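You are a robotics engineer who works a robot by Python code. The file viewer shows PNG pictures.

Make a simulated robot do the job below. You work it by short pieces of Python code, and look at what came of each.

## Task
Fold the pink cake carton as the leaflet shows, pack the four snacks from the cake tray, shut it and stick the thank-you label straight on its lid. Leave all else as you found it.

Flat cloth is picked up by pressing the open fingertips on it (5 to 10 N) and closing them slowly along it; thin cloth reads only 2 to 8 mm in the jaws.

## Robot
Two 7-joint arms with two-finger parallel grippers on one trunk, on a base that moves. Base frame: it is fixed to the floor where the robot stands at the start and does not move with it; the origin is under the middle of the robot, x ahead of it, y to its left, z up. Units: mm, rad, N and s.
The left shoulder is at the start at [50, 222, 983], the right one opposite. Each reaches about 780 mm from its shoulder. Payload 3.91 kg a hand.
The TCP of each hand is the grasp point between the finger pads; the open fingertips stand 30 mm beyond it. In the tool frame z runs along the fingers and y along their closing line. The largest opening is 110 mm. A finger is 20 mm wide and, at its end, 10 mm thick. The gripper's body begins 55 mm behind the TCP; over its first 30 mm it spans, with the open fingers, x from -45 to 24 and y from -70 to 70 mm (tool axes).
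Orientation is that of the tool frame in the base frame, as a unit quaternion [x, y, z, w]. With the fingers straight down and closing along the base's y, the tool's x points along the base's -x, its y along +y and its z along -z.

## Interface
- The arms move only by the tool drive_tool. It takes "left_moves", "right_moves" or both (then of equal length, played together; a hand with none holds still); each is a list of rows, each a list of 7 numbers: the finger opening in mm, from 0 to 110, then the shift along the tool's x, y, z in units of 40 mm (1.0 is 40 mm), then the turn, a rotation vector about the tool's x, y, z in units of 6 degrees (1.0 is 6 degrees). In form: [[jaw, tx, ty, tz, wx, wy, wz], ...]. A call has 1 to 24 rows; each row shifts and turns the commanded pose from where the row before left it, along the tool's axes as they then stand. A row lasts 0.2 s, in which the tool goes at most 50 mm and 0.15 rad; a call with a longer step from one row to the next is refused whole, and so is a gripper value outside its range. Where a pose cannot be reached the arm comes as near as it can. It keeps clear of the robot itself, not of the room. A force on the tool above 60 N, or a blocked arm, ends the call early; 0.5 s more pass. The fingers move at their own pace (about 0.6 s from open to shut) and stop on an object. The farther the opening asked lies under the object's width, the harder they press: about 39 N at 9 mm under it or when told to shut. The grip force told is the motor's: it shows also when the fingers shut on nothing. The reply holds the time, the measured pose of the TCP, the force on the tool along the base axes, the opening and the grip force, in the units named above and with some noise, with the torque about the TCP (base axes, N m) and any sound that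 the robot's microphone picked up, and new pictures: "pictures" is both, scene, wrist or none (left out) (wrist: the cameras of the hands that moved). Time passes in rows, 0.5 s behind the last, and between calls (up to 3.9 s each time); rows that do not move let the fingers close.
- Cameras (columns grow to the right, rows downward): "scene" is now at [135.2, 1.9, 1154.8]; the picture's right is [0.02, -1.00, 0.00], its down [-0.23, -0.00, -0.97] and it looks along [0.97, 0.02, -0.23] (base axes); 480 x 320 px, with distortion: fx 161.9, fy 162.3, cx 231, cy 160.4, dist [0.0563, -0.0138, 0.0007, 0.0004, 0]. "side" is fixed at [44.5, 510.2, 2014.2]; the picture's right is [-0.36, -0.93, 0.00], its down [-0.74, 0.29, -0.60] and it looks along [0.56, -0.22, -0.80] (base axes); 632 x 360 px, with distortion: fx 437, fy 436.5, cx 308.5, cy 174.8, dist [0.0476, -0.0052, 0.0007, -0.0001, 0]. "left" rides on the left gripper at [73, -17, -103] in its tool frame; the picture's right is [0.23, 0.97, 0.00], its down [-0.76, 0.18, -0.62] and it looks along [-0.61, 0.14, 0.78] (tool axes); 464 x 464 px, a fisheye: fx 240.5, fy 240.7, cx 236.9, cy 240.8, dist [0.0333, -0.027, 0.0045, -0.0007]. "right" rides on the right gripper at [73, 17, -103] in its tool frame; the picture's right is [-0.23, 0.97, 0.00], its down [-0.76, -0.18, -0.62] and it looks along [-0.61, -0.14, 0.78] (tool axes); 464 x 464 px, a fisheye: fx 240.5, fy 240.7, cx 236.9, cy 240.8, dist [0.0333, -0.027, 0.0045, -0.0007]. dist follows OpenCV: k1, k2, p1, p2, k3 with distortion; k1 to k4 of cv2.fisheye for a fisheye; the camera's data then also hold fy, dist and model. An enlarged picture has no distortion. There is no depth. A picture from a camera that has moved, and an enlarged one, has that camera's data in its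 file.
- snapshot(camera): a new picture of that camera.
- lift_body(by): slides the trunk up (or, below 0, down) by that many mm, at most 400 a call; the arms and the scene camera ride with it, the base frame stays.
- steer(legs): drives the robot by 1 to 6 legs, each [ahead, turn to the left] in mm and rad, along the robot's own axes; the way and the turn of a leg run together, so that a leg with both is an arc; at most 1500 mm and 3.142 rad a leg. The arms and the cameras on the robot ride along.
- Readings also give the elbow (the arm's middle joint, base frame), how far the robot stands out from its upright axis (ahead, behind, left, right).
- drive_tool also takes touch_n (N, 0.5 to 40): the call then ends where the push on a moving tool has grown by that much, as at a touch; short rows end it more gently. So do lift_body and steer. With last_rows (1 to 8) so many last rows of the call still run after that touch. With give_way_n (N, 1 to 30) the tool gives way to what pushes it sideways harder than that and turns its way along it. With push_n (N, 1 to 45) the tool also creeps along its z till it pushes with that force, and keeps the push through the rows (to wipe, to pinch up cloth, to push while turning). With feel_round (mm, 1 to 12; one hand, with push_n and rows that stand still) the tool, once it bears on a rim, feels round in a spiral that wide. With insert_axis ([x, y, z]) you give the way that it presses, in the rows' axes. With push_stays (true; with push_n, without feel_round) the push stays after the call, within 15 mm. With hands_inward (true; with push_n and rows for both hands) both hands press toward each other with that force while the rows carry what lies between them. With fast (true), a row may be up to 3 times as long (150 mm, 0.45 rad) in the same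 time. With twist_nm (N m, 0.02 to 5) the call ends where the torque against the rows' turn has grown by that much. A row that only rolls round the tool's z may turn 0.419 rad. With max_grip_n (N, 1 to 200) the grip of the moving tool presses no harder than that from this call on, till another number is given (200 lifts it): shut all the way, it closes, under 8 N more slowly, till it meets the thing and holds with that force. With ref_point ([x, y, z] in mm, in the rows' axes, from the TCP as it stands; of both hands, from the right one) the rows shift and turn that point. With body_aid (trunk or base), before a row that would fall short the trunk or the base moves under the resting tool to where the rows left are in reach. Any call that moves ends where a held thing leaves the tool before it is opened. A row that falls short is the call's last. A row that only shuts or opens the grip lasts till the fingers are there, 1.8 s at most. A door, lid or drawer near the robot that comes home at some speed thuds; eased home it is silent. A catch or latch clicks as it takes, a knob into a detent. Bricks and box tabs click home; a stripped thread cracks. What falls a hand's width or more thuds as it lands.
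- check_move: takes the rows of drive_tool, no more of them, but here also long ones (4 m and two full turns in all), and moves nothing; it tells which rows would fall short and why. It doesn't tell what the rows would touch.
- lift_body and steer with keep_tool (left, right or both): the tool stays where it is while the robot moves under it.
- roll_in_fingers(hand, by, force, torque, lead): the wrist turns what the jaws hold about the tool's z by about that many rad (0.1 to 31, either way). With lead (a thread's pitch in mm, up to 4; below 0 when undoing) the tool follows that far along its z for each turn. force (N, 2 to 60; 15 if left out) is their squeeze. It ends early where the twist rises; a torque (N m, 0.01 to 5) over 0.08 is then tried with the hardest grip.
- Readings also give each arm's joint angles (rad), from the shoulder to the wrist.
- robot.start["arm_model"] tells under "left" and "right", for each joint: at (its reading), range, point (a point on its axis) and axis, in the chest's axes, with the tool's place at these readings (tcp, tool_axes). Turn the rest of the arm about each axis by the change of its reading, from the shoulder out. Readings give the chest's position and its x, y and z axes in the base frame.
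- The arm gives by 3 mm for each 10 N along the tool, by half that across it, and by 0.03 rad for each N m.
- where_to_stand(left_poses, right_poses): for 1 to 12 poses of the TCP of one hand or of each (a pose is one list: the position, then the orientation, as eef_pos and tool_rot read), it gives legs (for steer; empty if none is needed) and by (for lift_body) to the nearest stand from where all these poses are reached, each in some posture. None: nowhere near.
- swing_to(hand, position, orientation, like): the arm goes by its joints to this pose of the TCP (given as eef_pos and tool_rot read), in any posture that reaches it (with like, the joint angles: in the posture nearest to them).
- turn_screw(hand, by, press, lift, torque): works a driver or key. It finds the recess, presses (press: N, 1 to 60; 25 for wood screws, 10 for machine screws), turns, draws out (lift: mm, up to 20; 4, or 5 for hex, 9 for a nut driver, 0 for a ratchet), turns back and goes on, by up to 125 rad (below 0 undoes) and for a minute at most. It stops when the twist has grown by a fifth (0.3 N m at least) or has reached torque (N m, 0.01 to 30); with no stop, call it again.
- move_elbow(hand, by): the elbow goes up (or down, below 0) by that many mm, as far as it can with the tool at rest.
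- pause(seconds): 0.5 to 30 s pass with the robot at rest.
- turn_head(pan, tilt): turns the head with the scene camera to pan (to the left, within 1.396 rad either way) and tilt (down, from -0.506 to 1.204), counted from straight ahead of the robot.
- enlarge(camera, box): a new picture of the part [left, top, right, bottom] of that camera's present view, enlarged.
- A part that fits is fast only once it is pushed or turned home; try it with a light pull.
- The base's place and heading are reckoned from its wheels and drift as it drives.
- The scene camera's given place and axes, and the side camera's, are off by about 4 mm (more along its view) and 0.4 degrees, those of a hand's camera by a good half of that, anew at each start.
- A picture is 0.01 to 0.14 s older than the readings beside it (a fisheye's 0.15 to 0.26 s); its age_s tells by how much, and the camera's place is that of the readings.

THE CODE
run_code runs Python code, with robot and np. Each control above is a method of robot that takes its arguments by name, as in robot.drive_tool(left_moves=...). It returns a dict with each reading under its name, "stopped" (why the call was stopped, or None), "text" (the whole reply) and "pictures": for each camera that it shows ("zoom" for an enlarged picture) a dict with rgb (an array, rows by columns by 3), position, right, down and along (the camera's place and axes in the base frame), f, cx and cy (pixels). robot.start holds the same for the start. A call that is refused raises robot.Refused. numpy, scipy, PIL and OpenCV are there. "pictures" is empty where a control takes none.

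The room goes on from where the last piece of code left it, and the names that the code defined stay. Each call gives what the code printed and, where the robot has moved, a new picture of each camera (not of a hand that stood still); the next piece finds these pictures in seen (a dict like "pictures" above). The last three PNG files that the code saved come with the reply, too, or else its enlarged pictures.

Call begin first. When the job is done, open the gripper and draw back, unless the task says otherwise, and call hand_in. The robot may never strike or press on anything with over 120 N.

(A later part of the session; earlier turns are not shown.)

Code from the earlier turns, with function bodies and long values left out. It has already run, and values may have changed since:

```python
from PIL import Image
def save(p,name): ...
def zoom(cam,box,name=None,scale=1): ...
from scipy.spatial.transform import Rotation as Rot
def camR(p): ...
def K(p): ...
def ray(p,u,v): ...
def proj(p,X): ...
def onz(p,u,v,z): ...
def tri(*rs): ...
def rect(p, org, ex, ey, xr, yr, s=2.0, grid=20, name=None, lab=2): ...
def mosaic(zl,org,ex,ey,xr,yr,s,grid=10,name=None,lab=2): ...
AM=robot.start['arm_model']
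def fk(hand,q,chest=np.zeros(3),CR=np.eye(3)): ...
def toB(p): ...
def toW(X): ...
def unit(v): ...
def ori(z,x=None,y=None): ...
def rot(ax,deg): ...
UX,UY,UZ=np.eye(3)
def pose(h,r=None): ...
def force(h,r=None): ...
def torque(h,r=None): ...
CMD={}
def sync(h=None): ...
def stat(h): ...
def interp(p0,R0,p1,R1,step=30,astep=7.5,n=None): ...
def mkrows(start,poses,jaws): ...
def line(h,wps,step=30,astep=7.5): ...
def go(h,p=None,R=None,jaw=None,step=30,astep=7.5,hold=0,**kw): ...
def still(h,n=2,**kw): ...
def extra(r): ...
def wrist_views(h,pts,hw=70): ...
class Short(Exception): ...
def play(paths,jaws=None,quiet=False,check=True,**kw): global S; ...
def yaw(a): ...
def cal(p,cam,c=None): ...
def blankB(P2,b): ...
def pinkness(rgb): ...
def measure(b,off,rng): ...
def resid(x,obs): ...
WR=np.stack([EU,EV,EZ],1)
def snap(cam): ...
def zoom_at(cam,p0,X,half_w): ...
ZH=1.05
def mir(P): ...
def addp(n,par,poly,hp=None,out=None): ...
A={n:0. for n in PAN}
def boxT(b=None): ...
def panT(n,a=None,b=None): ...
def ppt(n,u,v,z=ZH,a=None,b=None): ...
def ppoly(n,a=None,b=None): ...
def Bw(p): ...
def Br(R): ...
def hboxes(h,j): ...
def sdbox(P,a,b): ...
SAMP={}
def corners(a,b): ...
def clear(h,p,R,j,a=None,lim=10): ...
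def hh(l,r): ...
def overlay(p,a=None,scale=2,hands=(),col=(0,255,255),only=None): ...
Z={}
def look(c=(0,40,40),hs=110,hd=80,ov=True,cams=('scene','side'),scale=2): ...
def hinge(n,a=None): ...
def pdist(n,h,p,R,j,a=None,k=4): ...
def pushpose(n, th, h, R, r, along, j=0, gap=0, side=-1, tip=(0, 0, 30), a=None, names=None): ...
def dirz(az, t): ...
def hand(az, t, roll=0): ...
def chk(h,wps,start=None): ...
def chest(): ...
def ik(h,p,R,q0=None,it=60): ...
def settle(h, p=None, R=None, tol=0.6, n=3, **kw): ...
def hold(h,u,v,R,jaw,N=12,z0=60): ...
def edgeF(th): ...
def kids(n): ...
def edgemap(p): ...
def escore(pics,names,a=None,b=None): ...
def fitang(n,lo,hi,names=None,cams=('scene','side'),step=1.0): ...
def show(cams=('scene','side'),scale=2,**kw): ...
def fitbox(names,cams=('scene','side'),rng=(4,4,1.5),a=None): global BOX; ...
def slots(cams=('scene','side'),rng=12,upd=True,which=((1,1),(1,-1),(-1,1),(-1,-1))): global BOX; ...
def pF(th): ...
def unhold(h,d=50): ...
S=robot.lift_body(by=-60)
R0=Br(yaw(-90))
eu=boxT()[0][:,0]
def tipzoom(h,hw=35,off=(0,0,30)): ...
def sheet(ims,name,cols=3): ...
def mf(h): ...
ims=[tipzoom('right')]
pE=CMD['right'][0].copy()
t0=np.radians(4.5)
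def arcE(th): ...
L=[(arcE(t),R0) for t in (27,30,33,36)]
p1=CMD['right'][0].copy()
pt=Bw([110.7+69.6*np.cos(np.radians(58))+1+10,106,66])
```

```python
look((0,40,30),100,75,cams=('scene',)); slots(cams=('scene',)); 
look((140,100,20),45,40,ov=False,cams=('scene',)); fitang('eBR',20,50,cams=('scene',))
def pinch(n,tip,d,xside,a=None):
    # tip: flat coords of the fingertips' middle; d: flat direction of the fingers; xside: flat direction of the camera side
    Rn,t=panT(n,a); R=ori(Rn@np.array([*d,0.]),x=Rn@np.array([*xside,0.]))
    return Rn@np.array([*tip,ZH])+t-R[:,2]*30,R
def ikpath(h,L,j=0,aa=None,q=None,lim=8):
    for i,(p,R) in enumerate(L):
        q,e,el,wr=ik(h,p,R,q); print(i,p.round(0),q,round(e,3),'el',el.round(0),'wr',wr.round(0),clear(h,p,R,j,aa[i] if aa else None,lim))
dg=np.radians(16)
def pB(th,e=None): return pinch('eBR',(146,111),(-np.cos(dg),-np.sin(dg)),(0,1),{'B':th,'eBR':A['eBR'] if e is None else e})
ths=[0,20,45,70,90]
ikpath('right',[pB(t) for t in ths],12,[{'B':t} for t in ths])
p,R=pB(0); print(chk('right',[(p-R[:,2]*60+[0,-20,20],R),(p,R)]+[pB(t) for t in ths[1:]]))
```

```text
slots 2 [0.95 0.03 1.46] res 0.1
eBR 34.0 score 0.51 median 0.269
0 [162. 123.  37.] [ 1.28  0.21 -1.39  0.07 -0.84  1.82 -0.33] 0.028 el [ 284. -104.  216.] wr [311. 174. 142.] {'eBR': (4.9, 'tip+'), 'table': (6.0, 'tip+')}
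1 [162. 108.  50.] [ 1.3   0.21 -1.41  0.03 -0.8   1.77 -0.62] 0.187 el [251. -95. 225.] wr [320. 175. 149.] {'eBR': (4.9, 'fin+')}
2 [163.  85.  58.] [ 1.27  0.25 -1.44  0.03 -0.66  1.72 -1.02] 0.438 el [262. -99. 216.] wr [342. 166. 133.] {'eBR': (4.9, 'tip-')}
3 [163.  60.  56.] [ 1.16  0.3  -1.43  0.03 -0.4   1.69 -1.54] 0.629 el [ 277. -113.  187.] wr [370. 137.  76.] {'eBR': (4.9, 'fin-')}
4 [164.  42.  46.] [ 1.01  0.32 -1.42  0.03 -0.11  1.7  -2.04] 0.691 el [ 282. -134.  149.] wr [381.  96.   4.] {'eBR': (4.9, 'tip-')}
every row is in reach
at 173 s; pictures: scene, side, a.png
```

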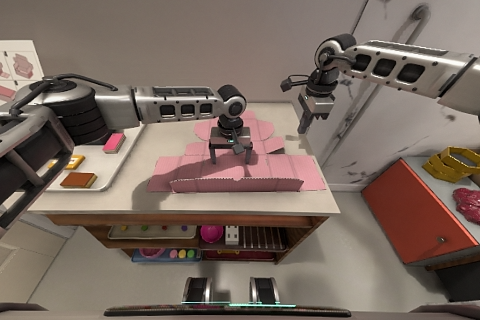

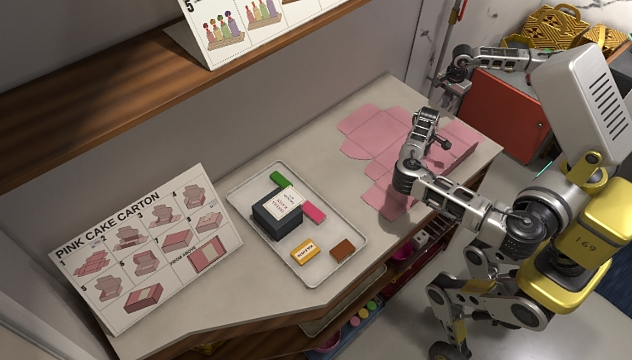

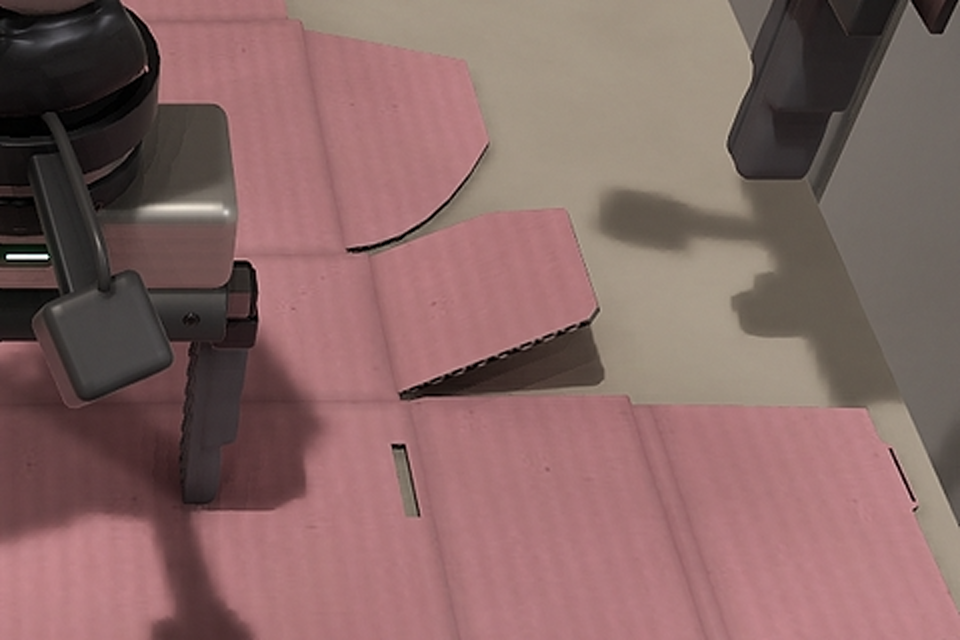

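```python
sync('left')
L=line('left',[(CMD['left'][0]+[0,-36,0],rot(UZ,-1.3)@CMD['left'][1])],step=4)
play({'left':L},push_n=10)
unhold('left',60)
go('right',[270,60,190])
S=robot.lift_body(by=-45); sync()
go('left',[-30,-35,100],yaw(0))
BOX=np.array([1,-35,0.2]); look((0,0,30),100,75); slots(); fitang('F',80,100); fitang('eBR',20,50); show()
```

```text
L p=[-15.    8.1  32.3] z=[ 0.    0.01 -1.  ] x=[-0.02 -1.   -0.01] F=[-0.3  3.3  9.1] T=[ 0.06 -0.01  0.02] open=99.8 g=0.1 q=[ 1.48  0.23 -1.71  1.52  1.48 -1.41  1.28]
R p=[271.4  58.8 188.6] z=[-0.01 -0.   -1.  ] x=[-1.   -0.01  0.01] F=[0.6 0.3 0.4] T=[-0.01  0.01 -0.02] open=0.2 g=30.3 q=[ 1.77  0.9  -1.61  1.54 -1.44  1.69 -0.93]
L p=[-31.4 -36.5  99.9] z=[ 0.    0.01 -1.  ] x=[-0.   -1.   -0.01] F=[-0.1  0.   0.6] T=[ 0.03 -0.04 -0.02] open=99.9 g=0.1 q=[ 1.64  0.34 -1.54  1.78  1.64 -1.6   1.44]
slots: too few 0
F 100.0 score 0.15 median 0.097
eBR 29.0 score 0.46 median 0.436
at 181 s; pictures: scene, right, left, side, a.png, b.png
```

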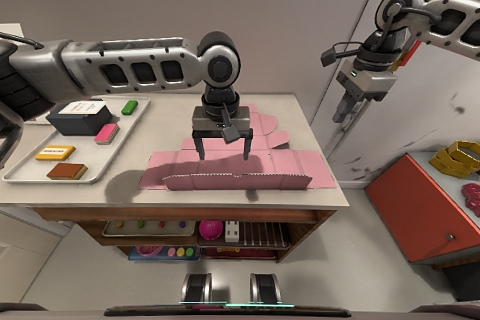

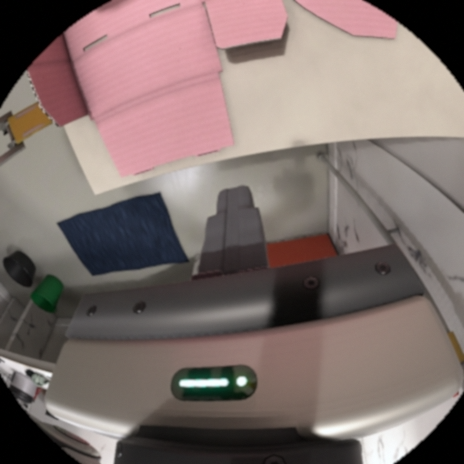

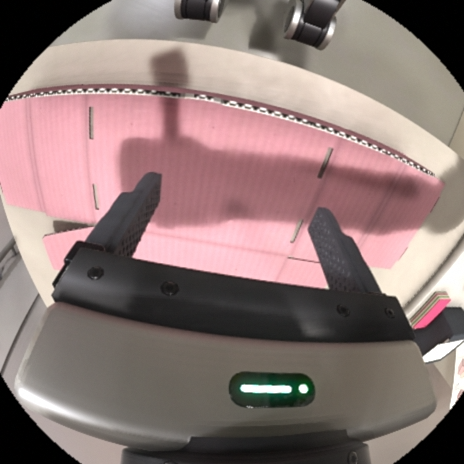

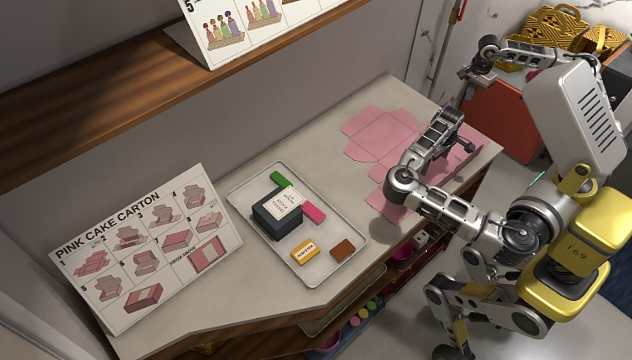

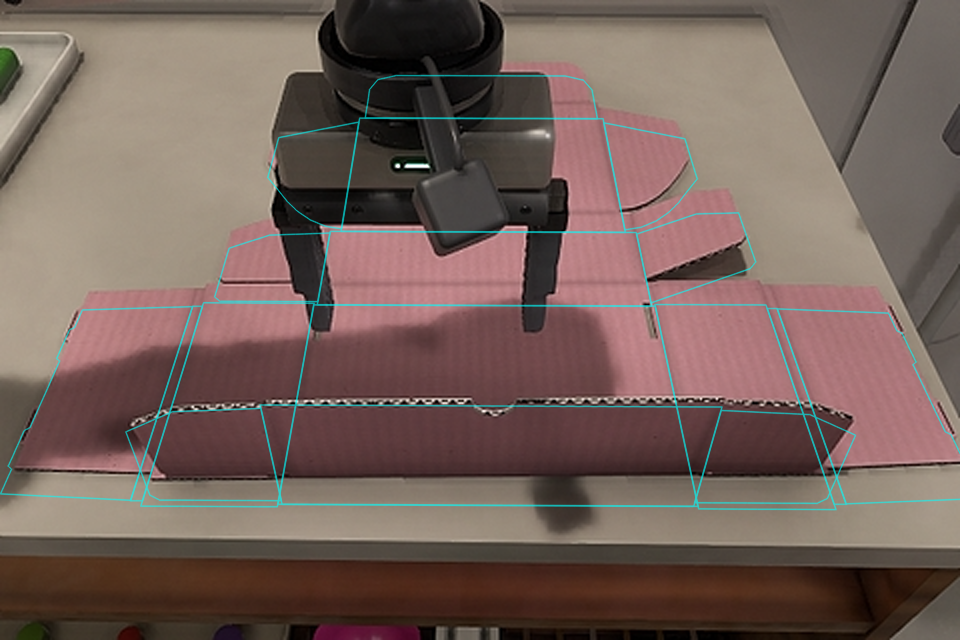

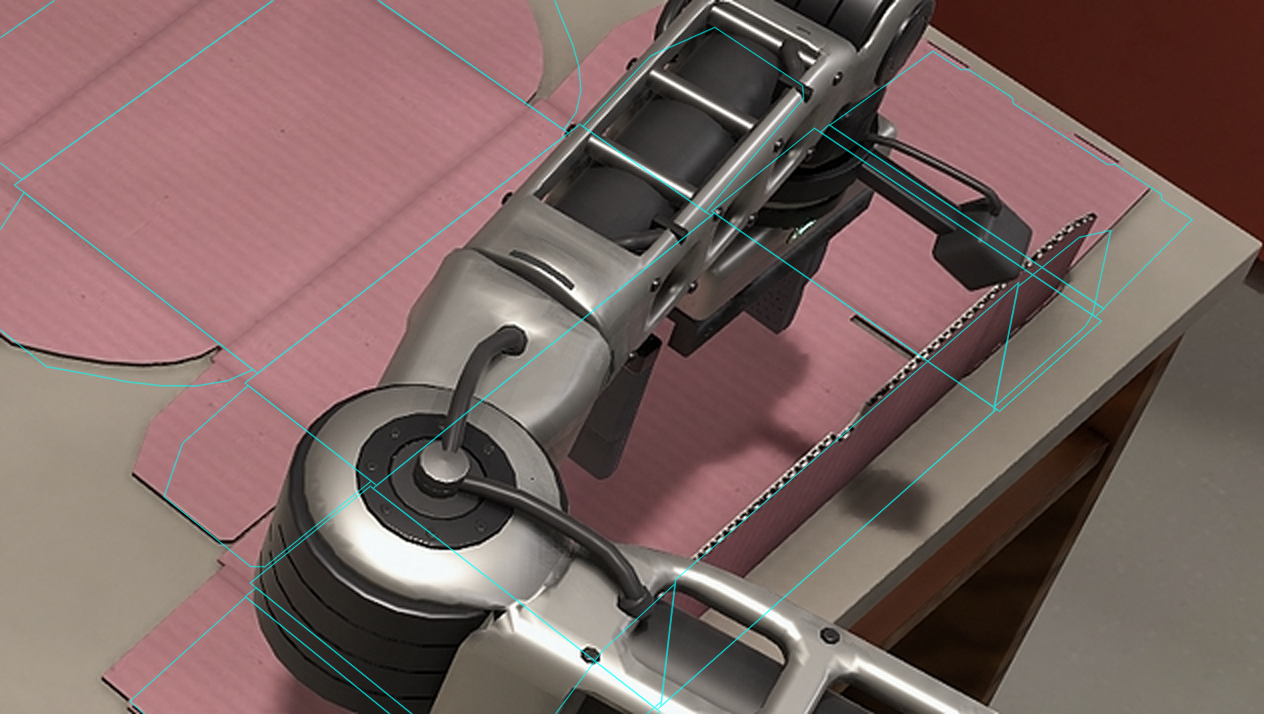

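```python
BOX=np.array([1,-15,0.5]); Z['left']=snap('left')
slots(cams=('scene','side','left')); slots(cams=('scene','side','left'),rng=5); fitang('F',80,100); fitang('eBR',20,50); show(('scene','left'))
def ik(h,p,R,q0=None,it=80):
    q=np.array(S[h+'_joint angles'] if q0 is None else q0,float); c,CR=chest(); lo,hi=np.array(AM[h]['range']).T; lo=lo.copy(); lo[3]=0.25
    Pb,Rb=toB(p),WR@R
    for _ in range(it):
        t,TR,pts,axs=fk(h,q,c,CR)
        e=np.r_[(Pb-t)/200,Rot.from_matrix(Rb@TR.T).as_rotvec()]
        if np.linalg.norm(e)<2e-3: break
        Jm=np.r_[np.cross(axs,t-pts).T/200,axs.T]
        free=np.ones(7)
        for _ in range(3):
            Jf=Jm*free; dq=Jf.T@np.linalg.solve(Jf@Jf.T+3e-3*np.eye(6),e)
            bad=((q>=hi-1e-3)&(dq>0))|((q<=lo+1e-3)&(dq<0))
            if not bad.any(): break
            free[bad]=0
        q=np.clip(q+dq*min(1,0.2/(abs(dq).max()+1e-9)),lo,hi)
    return q,np.linalg.norm(e),toW(pts[3]),toW(pts[5])
ikpath('right',[pB(t) for t in ths],12,[{'B':t} for t in ths])
```

```text
slots 5 [  0.91 -16.85   1.02] res 1.2
slots 5 [  0.94 -16.79   1.03] res 1.3
F 89.0 score 0.439 median 0.29
eBR 34.0 score 0.504 median 0.359
0 [163. 105.  37.] [ 1.33  0.55 -1.5   0.74 -0.69  1.6  -0.06] 0.001 el [ 347. -121.  196.] wr [313. 161. 139.] {'eBR': (4.9, 'tip+'), 'table': (6.0, 'tip+')}
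1 [163.  90.  50.] [ 1.32  0.8  -1.46  1.21 -0.78  1.26 -0.16] 0.0 el [ 409. -162.  204.] wr [314. 107. 164.] {'eBR': (4.9, 'fin+')}
2 [163.  67.  58.] [ 1.23  1.03 -1.4   1.61 -0.9   0.87 -0.36] 0.001 el [ 455. -216.  205.] wr [315.  34. 168.] {'eBR': (4.9, 'tip+')}
3 [164.  42.  56.] [ 1.03  1.2  -1.32  1.87 -0.92  0.49 -0.73] 0.001 el [ 479. -265.  197.] wr [316. -34. 140.] {'eBR': (4.9, 'tip+')}
4 [164.  24.  46.] [ 0.62  1.23 -1.02  1.97 -0.66  0.29 -1.39] 0.002 el [ 484. -301.  169.] wr [317. -75.  99.] {'eBR': (4.9, 'tip-')}
at 181 s; pictures: a.png, b.png
```

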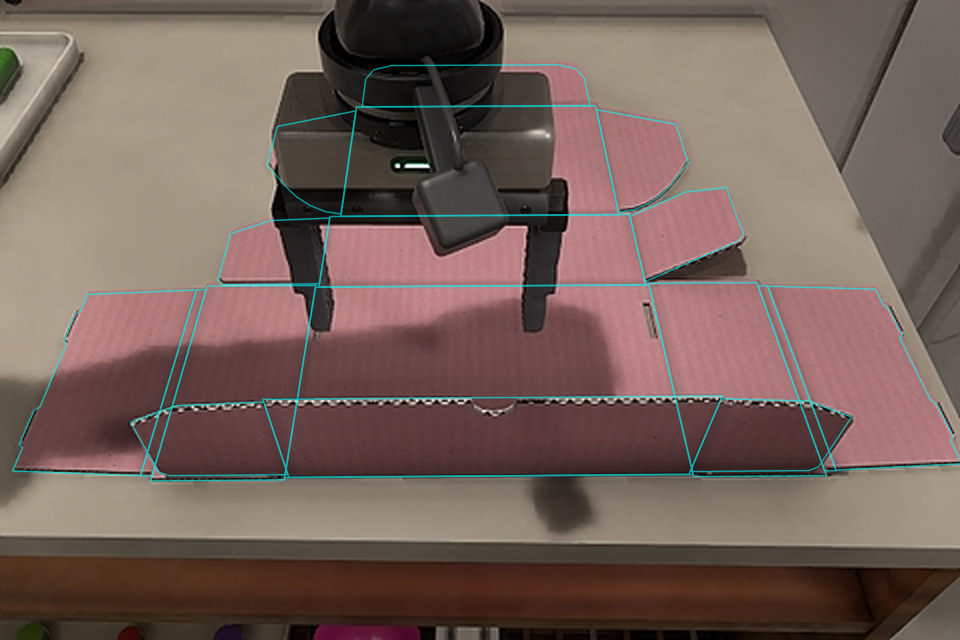

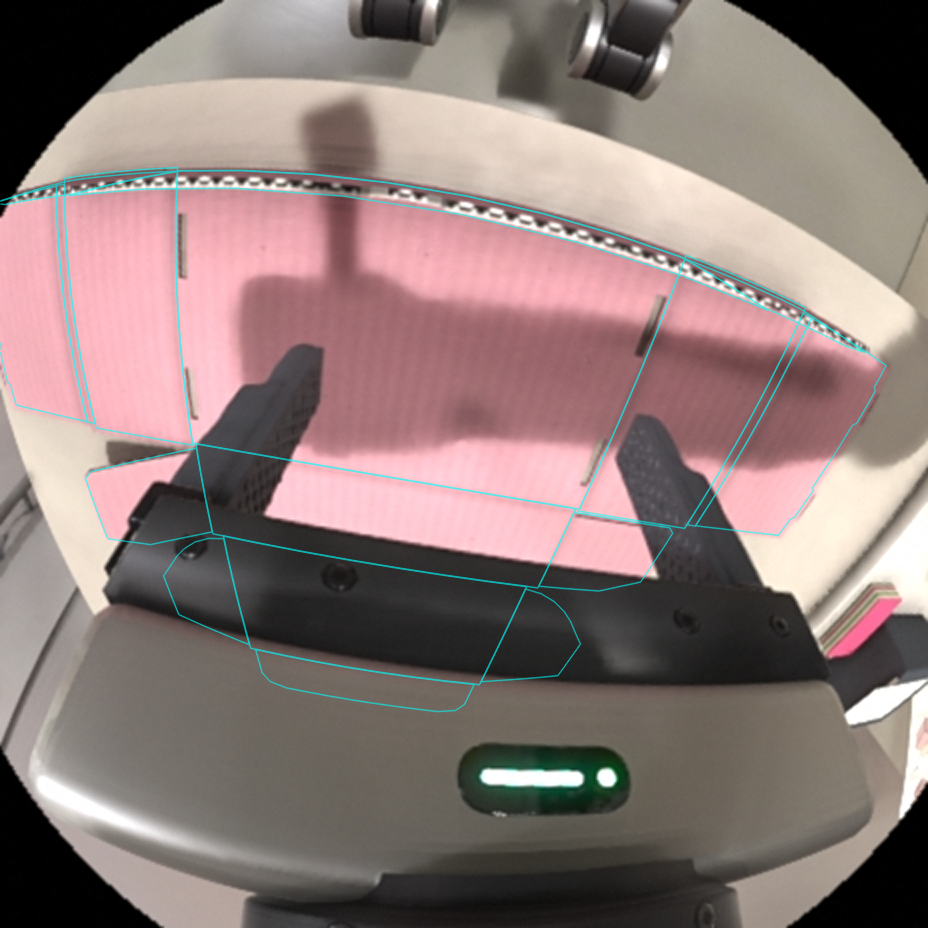

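```python
c=Bw([5,-18,0]); hold('left',c[0],c[1],Br(yaw(0)),100,N=12,z0=40)
p,R=pB(0)
play({'right':line('right',[(p-R[:,2]*70+[0,-25,25],R),(p-R[:,2]*45,R)])},{'right':14})
settle('right',p-R[:,2]*45,R,n=1)
go('right',p,R,step=8)
look((140,80,20),45,40,ov=False,cams=('scene',)); save(tipzoom('right',60),'b.png')
```

```text
L p=[  5.2 -35.1  33.9] z=[ 0. -0. -1.] x=[ 0.02 -1.    0.  ] F=[-0.1  1.2 -0.3] T=[0.   0.   0.06] open=99.9 g=0.2 q=[ 1.53  0.21 -1.64  1.67  1.53 -1.49  1.49]
  >> lFm [-1.9  -0.97 10.95] | left_still pressing with: 12 | rFm [ 0.07 -0.1   0.05]
L p=[  6.5 -36.9  32.9] z=[ 0.  0. -1.] x=[ 0.02 -1.    0.  ] F=[-2.2 -1.6 12.5] T=[-0.06  0.06 -0.01] open=99.9 g=0.7 q=[ 1.53  0.2  -1.64  1.67  1.52 -1.49  1.49]
  >> left_still pressing with: 12
R p=[198.1 118.5  60.2] z=[-0.79 -0.29 -0.54] x=[-0.25  0.96 -0.15] F=[-0.5  0.7  0.7] T=[0.03 0.02 0.01] open=14.1 g=0.1 q=[ 1.38  0.48 -1.47  0.47 -0.72  1.78 -0.14]
  >> left_still pressing with: 12
R p=[199.6 119.6  61.9] z=[-0.79 -0.29 -0.54] x=[-0.24  0.96 -0.16] F=[0.8 0.6 0.2] T=[-0.02  0.02  0.03] open=14.1 g=0.1 q=[ 1.38  0.48 -1.47  0.48 -0.72  1.78 -0.13]
  >> left_still pressing with: 12
R p=[160.8 105.1  35.5] z=[-0.79 -0.29 -0.54] x=[-0.24  0.96 -0.16] F=[1.4 0.8 0.6] T=[-0.    0.02 -0.02] open=14.1 g=0.1 q=[ 1.31  0.54 -1.46  0.73 -0.72  1.61 -0.05]
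at 190 s; pictures: scene, right, left, side, a.png, b.png
```

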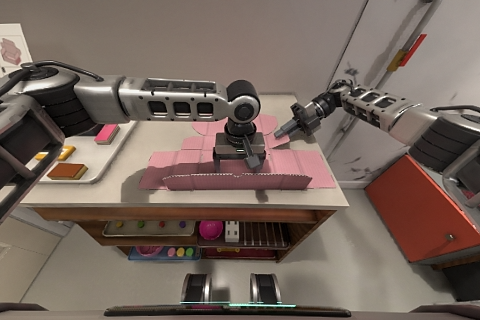

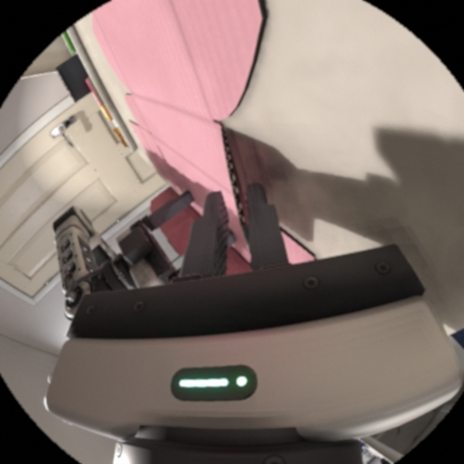

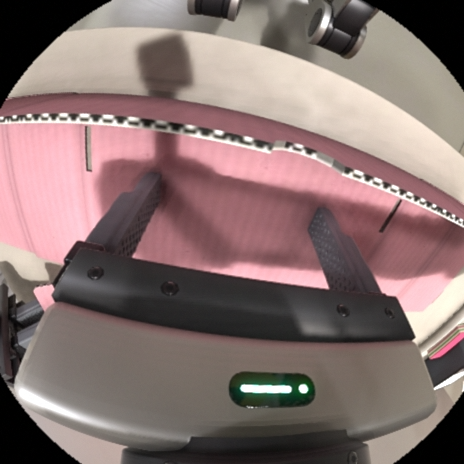

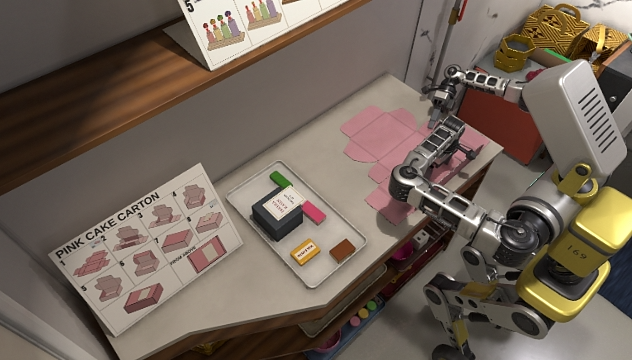

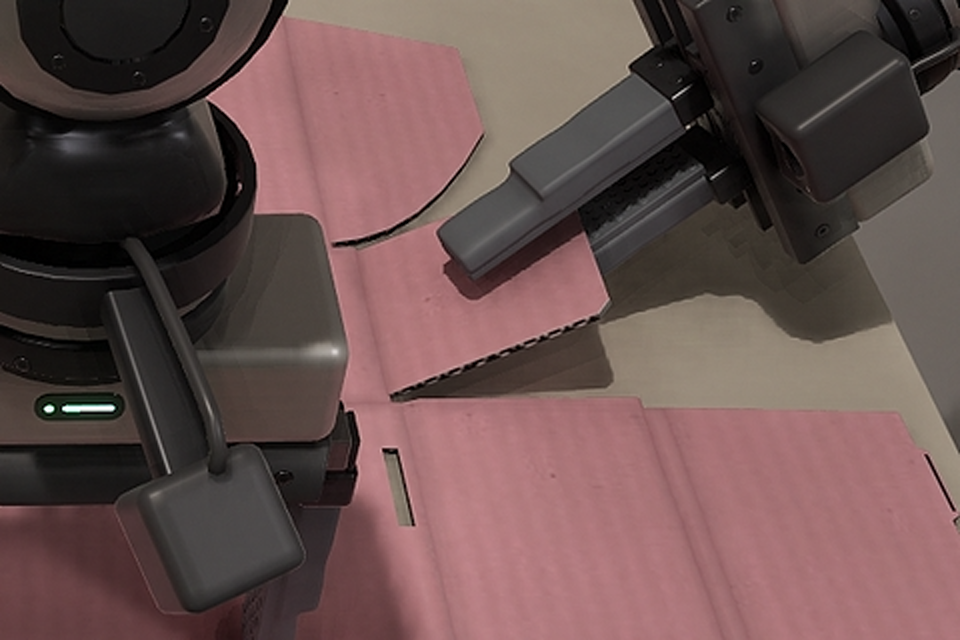

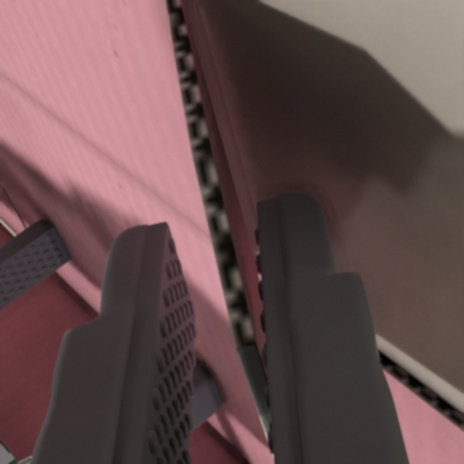

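```python
def about(ps,c,ax,deg):
    Q=rot(ax,deg); return c+Q@(ps[0]-c),Q@ps[1]
play({'right':[CMD['right']]*4},{'right':0})
G0=CMD['right']; c,_,_,ax=hinge('B')
for seg in ([3,6,10,15],[20,25,30,35,40],[45,50,55,60,65]):
    L=[about(G0,c,ax,t) for t in seg]; play({'right':L+[L[-1]]*3})
    if np.linalg.norm(mf('right'))>12: break
A['B']=seg[-1]
look((30,60,90),120,90)
```

```text
>> lFm [-1.76 -0.9  12.71] | left_still pressing with: 12 | rFm [-1.04 -1.47  0.07]
R p=[161.  102.9  36.1] z=[-0.79 -0.29 -0.54] x=[-0.24  0.96 -0.16] F=[-1.5 -1.7  0.4] T=[ 0.08  0.03 -0.04] open=2.1 g=39.5 q=[ 1.31  0.55 -1.46  0.73 -0.72  1.6  -0.05]
  >> lFm [-1.61 -1.35 10.79] | left_still pressing with: 12 | rFm [-0.46  0.17 -1.73]
R p=[161.4  93.7  44.2] z=[-0.79 -0.15 -0.59] x=[-0.25  0.97  0.09] F=[ 0.6  0.4 -1.9] T=[-0.15 -0.07  0.  ] open=2.1 g=39.2 q=[ 1.33  0.74 -1.48  1.1  -0.74  1.34 -0.12]
  >> lFm [-1.8  -2.13 13.27] | left_still pressing with: 12 | rFm [ 0.39  2.37 -3.38]
R p=[162.2  71.   55.6] z=[-0.8   0.12 -0.59] x=[-0.24  0.83  0.49] F=[ 0.7  2.3 -3.4] T=[-0.08 -0.19 -0.12] open=2.1 g=39.3 q=[ 1.26  0.99 -1.41  1.54 -0.88  0.95 -0.29]
  >> lFm [-0.22 -3.35 12.72] | left_still pressing with: 12 | rFm [ 1.67  2.7  -3.19]
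R p=[163.9  46.3  55.4] z=[-0.8   0.36 -0.48] x=[-0.24  0.55  0.8 ] F=[ 0.9  3.6 -2.8] T=[-0.13 -0.05 -0.24] open=2.1 g=38.6 q=[ 1.09  1.17 -1.34  1.84 -0.96  0.56 -0.59]
at 196 s; pictures: scene, right, side, a.png, b.png
```

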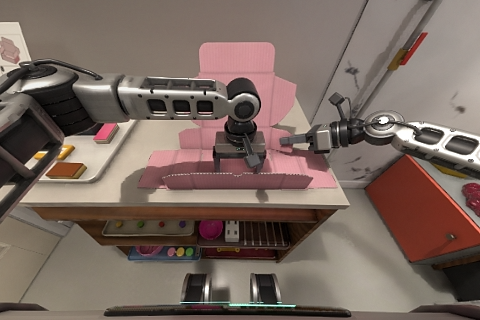

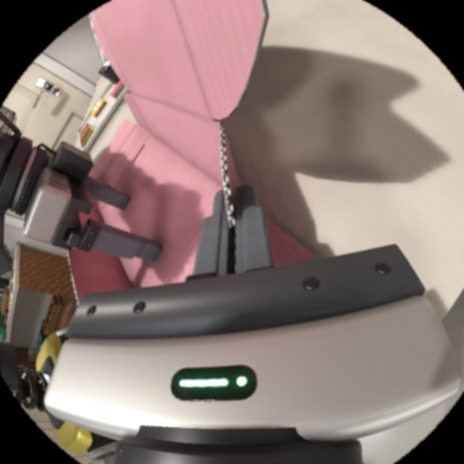

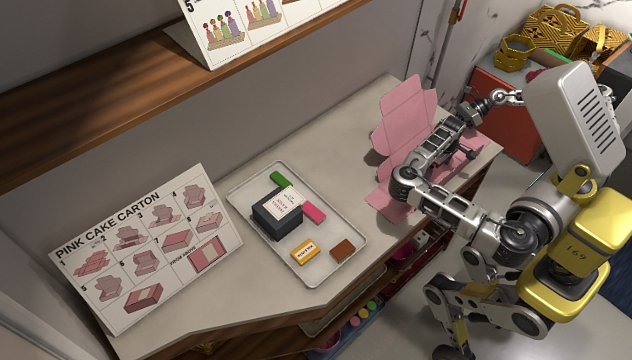

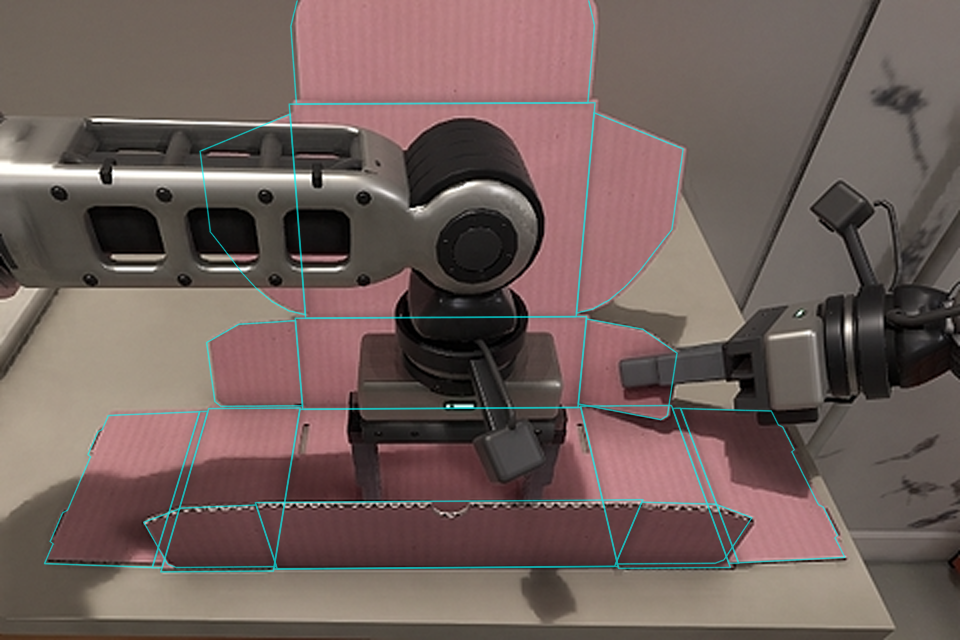

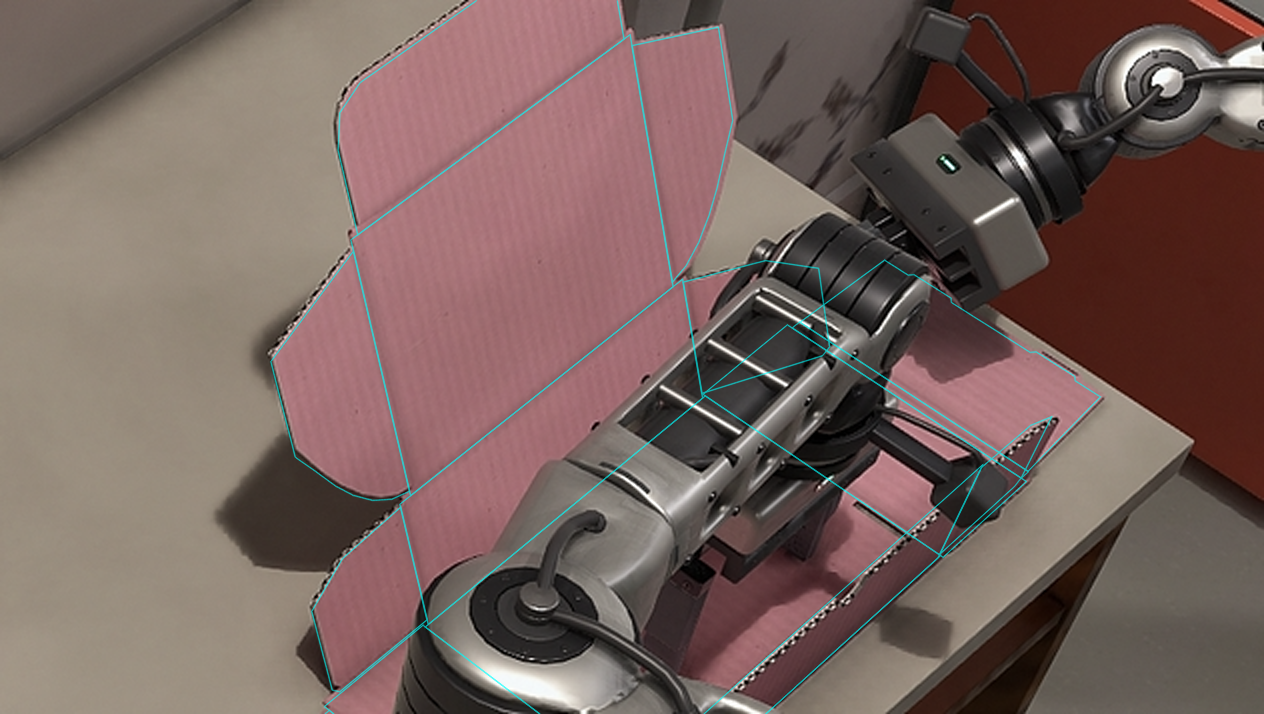

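```python
res=[]
for dgd in (18,22,26,30,34):
    for tu in (98,104,110):
        for tv in (112,120,128):
            d=np.radians(dgd); w={}
            for th in (60,134):
                a={'B':th,'eBR':0}; p,R=pinch('B',(tu,tv),(-np.cos(d),-np.sin(d)),(0,1),a)
                hb=hboxes('right',2)[4:]
                for n in ('fR','eBR','eFR','IR','SR'):
                    Rn,t=panT(n,a); Q=(SAMP[n]@Rn.T+t-p)@R
                    dd=min((round(float(sdbox(Q,lo,hi).min()),1),nm) for nm,lo,hi in hb); w[n]=min(w.get(n,(99,)),dd)
                w['tab']=min(w.get('tab',(99,)),min((round(float((corners(lo,hi)@R.T+p)[:,2].min()),1),nm) for nm,lo,hi in hb))
            res.append((min(v[0] for v in w.values()),dgd,tu,tv,w))
for r_ in sorted(res,key=lambda t:-t[0])[:10]: print(r_)
```

```text
(3.4, 26, 110, 128, {'fR': (7.9, 'cam'), 'eBR': (23.6, 'bar'), 'eFR': (27.0, 'body'), 'IR': (3.4, 'body'), 'SR': (15.7, 'bar'), 'tab': (4.3, 'body')})
(2.6, 26, 104, 128, {'fR': (2.6, 'cam'), 'eBR': (20.3, 'bar'), 'eFR': (24.6, 'body'), 'IR': (3.5, 'body'), 'SR': (13.4, 'bar'), 'tab': (4.3, 'body')})
(1.5, 30, 110, 128, {'fR': (1.5, 'cam'), 'eBR': (27.6, 'bar'), 'eFR': (21.3, 'body'), 'IR': (9.3, 'body'), 'SR': (18.8, 'bar'), 'tab': (10.0, 'body')})
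(-1.4, 22, 98, 128, {'fR': (3.8, 'cam'), 'eBR': (12.7, 'bar'), 'eFR': (28.1, 'body'), 'IR': (-0.9, 'body'), 'SR': (9.0, 'bar'), 'tab': (-1.4, 'body')})
(-1.4, 22, 104, 128, {'fR': (9.5, 'cam'), 'eBR': (15.9, 'bar'), 'eFR': (30.0, 'body'), 'IR': (-0.9, 'body'), 'SR': (9.6, 'bar'), 'tab': (-1.4, 'body')})
(-1.4, 22, 110, 128, {'fR': (15.5, 'cam'), 'eBR': (20.2, 'bar'), 'eFR': (32.9, 'body'), 'IR': (-0.9, 'body'), 'SR': (13.2, 'bar'), 'tab': (-1.4, 'body')})
(-1.4, 26, 104, 120, {'fR': (-0.0, 'cam'), 'eBR': (13.6, 'bar'), 'eFR': (29.7, 'body'), 'IR': (-0.9, 'body'), 'SR': (7.8, 'bar'), 'tab': (-1.4, 'body')})
(-1.4, 26, 110, 120, {'fR': (5.7, 'cam'), 'eBR': (18.1, 'bar'), 'eFR': (31.9, 'body'), 'IR': (-0.9, 'body'), 'SR': (11.4, 'bar'), 'tab': (-1.4, 'body')})
(-2.0, 26, 98, 120, {'fR': (-2.0, 'cam'), 'eBR': (10.4, 'bar'), 'eFR': (27.8, 'body'), 'IR': (-0.9, 'body'), 'SR': (7.6, 'bar'), 'tab': (-1.4, 'body')})
(-2.0, 26, 98, 128, {'fR': (-2.0, 'cam'), 'eBR': (17.5, 'bar'), 'eFR': (22.7, 'body'), 'IR': (3.4, 'body'), 'SR': (13.3, 'bar'), 'tab': (4.3, 'body')})
at 196 s; pictures: none, as the robot has not moved
```

```python
def hboxes(h,j):
    sy=17 if h=='right' else -17; o=j/2
    L=[('tip+',(-10,o,0),(10,o+10,30)),('tip-',(-10,-o-10,0),(10,-o,30)),('fin+',(-10,o,-55),(10,o+15,0)),('fin-',(-10,-o-15,-55),(10,-o,0)),
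       ('bar',(-24,-57,-103),(24,57,-55)),('body',(-45,-40,-112),(-24,40,-72)),('wrist',(-36,-36,-225),(36,36,-103)),('cam',(58,sy-19,-126),(100,sy+19,-88)),('stalk',(30,min(0,sy)-6,-135),(70,max(0,sy)+6,-105))]
    return [(n,np.array(a,float),np.array(b,float)) for n,a,b in L]
def rel(n,ps,a):
    R,t=panT(n,a); return R.T@(ps[0]-t),R.T@ps[1]
def ab(n,g,a):
    R,t=panT(n,a); return R@g[0]+t,R@g[1]
g0=rel('eBR',G0,{'B':0,'eBR':34})
d=np.radians(33); g1=rel('eBR',pinch('eBR',(137,113),(-np.cos(d),-np.sin(d)),(0,1),{'B':0,'eBR':0}),{'B':0,'eBR':0})
g1[0][2]=g0[0][2]
aa=[{'B':t,'eBR':0} for t in (58,90,115,135)]
ikpath('right',[ab('eBR',g1,a) for a in aa],2,aa,lim=14)
aa=[{'B':b,'eBR':e} for b,e in zip(np.linspace(68,90,8),np.linspace(30,0,8))]+[{'B':b,'eBR':0} for b in (84,78,72,66,60)]
L=[ab('eBR',g0,a) for a in aa]; print([clear('right',*l,2,a,6) for l,a in zip(L,aa)][-6:])
play({'right':L+[L[-1]]*3})
A['B']=60;A['eBR']=0
```

```text
0 [161.  89.  48.] [ 1.24  0.61 -1.31  0.85 -0.74  1.63 -1.1 ] 0.0 el [ 363. -135.  176.] wr [320. 147. 136.] {'eBR': (-0.1, 'tip-'), 'fR': (13.9, 'cam')}
1 [162.  60.  56.] [ 1.13  0.93 -1.22  1.45 -0.87  1.16 -1.34] 0.0 el [ 436. -201.  177.] wr [321.  63. 160.] {'eBR': (-0.1, 'fin-'), 'fR': (13.9, 'cam')}
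2 [162.  37.  51.] [ 0.95  1.11 -1.14  1.75 -0.93  0.81 -1.66] 0.0 el [ 467. -252.  175.] wr [322.  -4. 145.] {'eBR': (-0.1, 'tip-'), 'fR': (13.9, 'cam')}
3 [162.  21.  40.] [ 0.73  1.19 -1.04  1.89 -0.87  0.54 -2.08] 0.0 el [ 479. -286.  166.] wr [323. -49. 113.] {'eBR': (-0.1, 'fin-'), 'SR': (12.9, 'tip-'), 'IR': (4.7, 'bar'), 'fR': (13.9, 'cam'), 'table': (6.8, 'bar')}
[{'eBR': (-0.1, 'fin-')}, {'eBR': (-0.1, 'fin-')}, {'eBR': (-0.1, 'fin-')}, {'eBR': (-0.1, 'tip-')}, {'eBR': (-0.1, 'tip-'), 'table': (4.7, 'body')}, {'eBR': (-0.1, 'tip-'), 'table': (-0.0, 'body')}]
  >> lFm [-0.32 -1.53 12.23] | left_still pressing with: 12 | rFm [ 0.2   0.54 -3.32]
R p=[172.9  81.4  39.7] z=[-0.96 -0.15 -0.24] x=[-0.28  0.48  0.83] F=[-0.5  0.8 -2.8] T=[ 0.03 -0.07 -0.12] open=2.1 g=39.1 q=[ 1.05  0.72 -1.19  0.95 -0.56  1.49 -1.21]
at 200 s; pictures: scene, right, side
```

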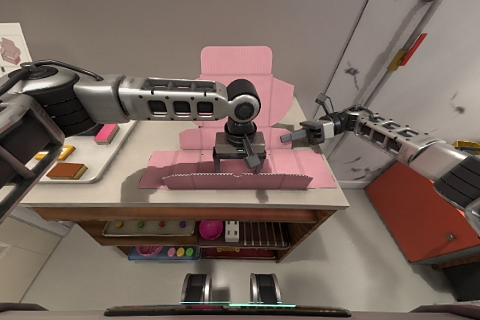

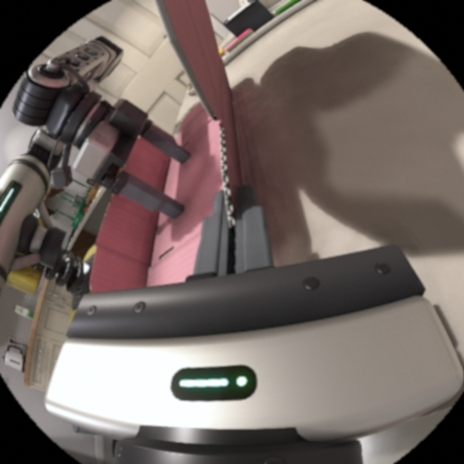

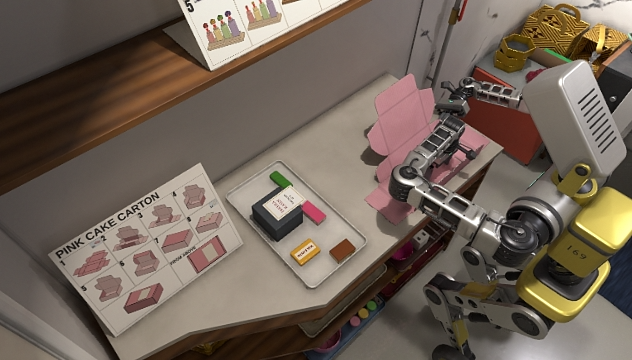

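```python
d=np.radians(36); g1=rel('eBR',pinch('eBR',(139,114),(-np.cos(d),-np.sin(d)),(0,1),{'B':0,'eBR':0}),{'B':0,'eBR':0})
g1[0][2]=g0[0][2]
aa=[{'B':t,'eBR':0} for t in (60,135)]
ikpath('right',[ab('eBR',g1,a) for a in aa],2,aa,lim=14)
play({'right':[CMD['right']]*3},{'right':8})
go('right',*ab('eBR',g1,{'B':60,'eBR':0}),step=4,astep=3)
play({'right':[CMD['right']]*4},{'right':0})
L=[ab('eBR',g1,{'B':b,'eBR':0}) for b in (64,70,76,82,88)]
play({'right':L+[L[-1]]*3})
A['B']=88
look((30,60,90),120,90)
```

```text
0 [162.  89.  51.] [ 1.26  0.61 -1.33  0.87 -0.78  1.62 -1.11] 0.0 el [ 365. -134.  185.] wr [315. 147. 148.] {'eBR': (-0.1, 'tip-'), 'fR': (8.1, 'cam')}
1 [164.  19.  42.] [ 0.78  1.22 -1.11  1.93 -0.95  0.48 -1.98] 0.0 el [ 483. -287.  178.] wr [319. -57. 121.] {'eBR': (-0.1, 'fin-'), 'SR': (13.8, 'tip-'), 'IR': (8.6, 'bar'), 'fR': (8.1, 'cam'), 'table': (10.6, 'bar')}
  >> lFm [-0.16 -1.76 12.18] | left_still pressing with: 12 | rFm [ 0.19  0.64 -0.66]
R p=[172.5  81.1  38.9] z=[-0.96 -0.15 -0.24] x=[-0.28  0.48  0.83] F=[-0.3  1.4  0.4] T=[ 0.01  0.02 -0.09] open=8.4 g=1.1 q=[ 1.05  0.72 -1.19  0.95 -0.56  1.49 -1.21]
  >> left_still pressing with: 12
R p=[160.4  87.8  50.5] z=[-0.8  -0.3  -0.51] x=[-0.6  0.4  0.7] F=[ 2.6  1.2 -2.2] T=[ 0.05 -0.09 -0.08] open=8.4 g=1.9 q=[ 1.26  0.62 -1.32  0.89 -0.79  1.61 -1.1 ]
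  >> lFm [-0.71 -1.63 12.22] | left_still pressing with: 12 | rFm [ 2.47  1.05 -1.48]
R p=[160.6  88.1  50.2] z=[-0.81 -0.3  -0.51] x=[-0.59  0.4   0.7 ] F=[ 2.3  0.2 -0.7] T=[ 0.05 -0.1  -0.02] open=2.2 g=20.5 q=[ 1.25  0.62 -1.32  0.89 -0.78  1.61 -1.1 ]
  >> lFm [-0.43 -2.14 12.02] | left_still pressing with: 12 | rFm [ 0.37  3.43 -1.02]
R p=[162.3  61.7  56.8] z=[-0.81 -0.03 -0.59] x=[-0.59  0.02  0.81] F=[ 1.   3.3 -0.4] T=[ 0.04 -0.22 -0.2 ] open=2.2 g=20.7 q=[ 1.15  0.91 -1.23  1.44 -0.92  1.19 -1.28]
at 210 s; pictures: scene, right, side, a.png, b.png
```

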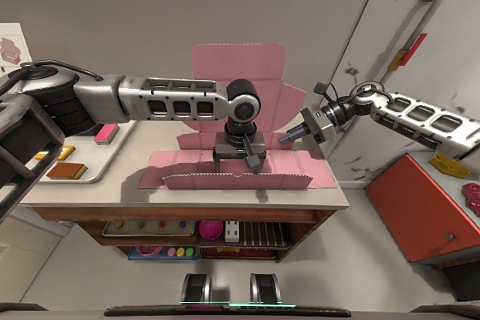

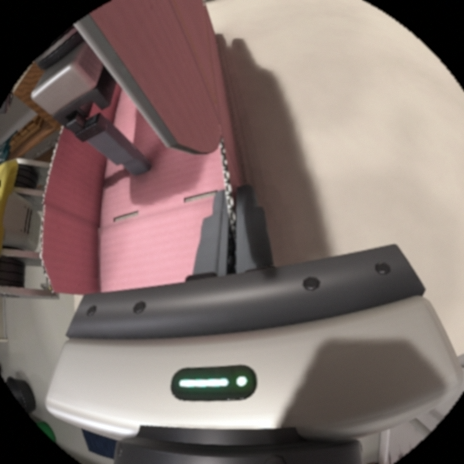

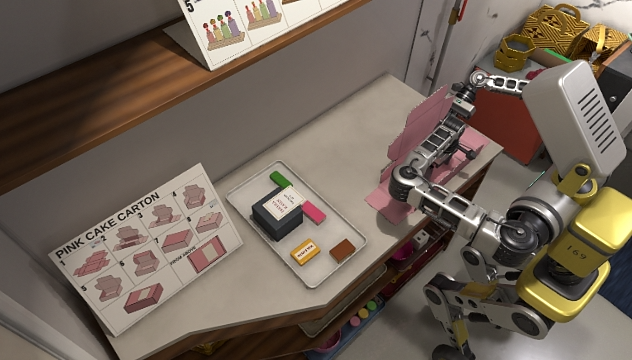

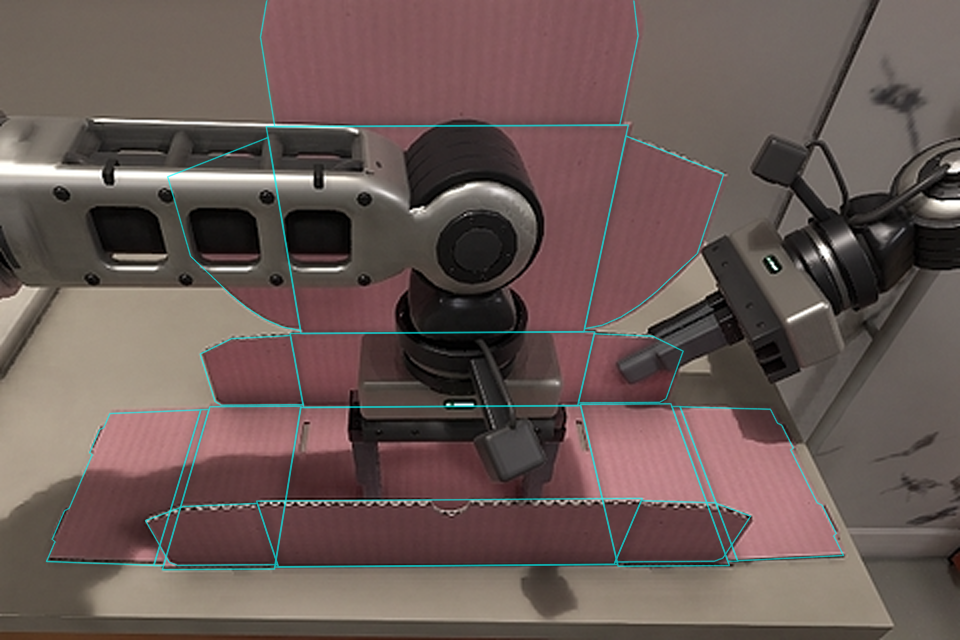

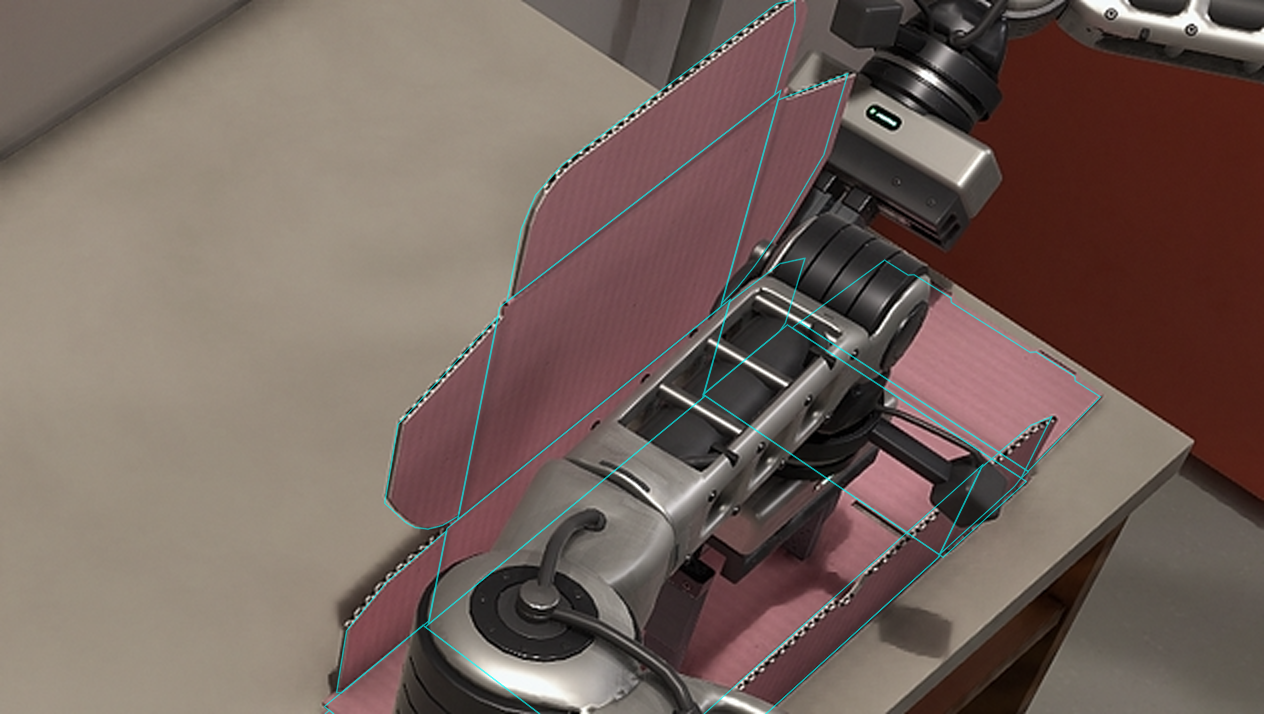

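```python
unhold('left',105)
go('left',[-330,-30,200],yaw(-20))
ims=[]
for seg in ([92,96,100,105,110],[115,120,125,130]):
    L=[ab('eBR',g1,{'B':b,'eBR':0}) for b in seg]
    play({'right':L+[L[-1]]*3})
A['B']=130
look((30,20,90),120,90); fitang('B',110,140,names=['B','eBL']); fitang('lid',-10,20); show()
```

```text
L p=[-331.4  -29.2  199.7] z=[ 0.  0. -1.] x=[-0.34 -0.94 -0.  ] F=[0.  0.  0.1] T=[-0.01  0.04  0.  ] open=100.2 g=0.2 q=[ 1.75  1.14 -1.35  1.84  1.76 -1.92  0.39]
  >> lFm [ 0.04 -0.12  0.21] | rFm [-0.16 -0.12  0.59]
R p=[161.4  40.3  55. ] z=[-0.81  0.19 -0.55] x=[-0.58 -0.28  0.76] F=[-0.7 -0.3  1. ] T=[-0.15  0.03 -0.01] open=2.2 g=20.7 q=[ 1.01  1.08 -1.16  1.73 -1.01  0.87 -1.49]
  >> lFm [ 0.09 -0.15 -0.16] | rFm [-0.67  0.41  1.92]
R p=[162.   22.7  45.2] z=[-0.82  0.36 -0.45] x=[-0.58 -0.53  0.62] F=[-0.9  0.   2.9] T=[-0.13  0.04 -0.09] open=2.2 g=20.6 q=[ 0.81  1.2  -1.09  1.91 -1.02  0.56 -1.82]
B 134.0 score 0.523 median 0.372
lid 1.0 score 0.338 median 0.231
at 217 s; pictures: scene, right, left, side, a.png, b.png
```

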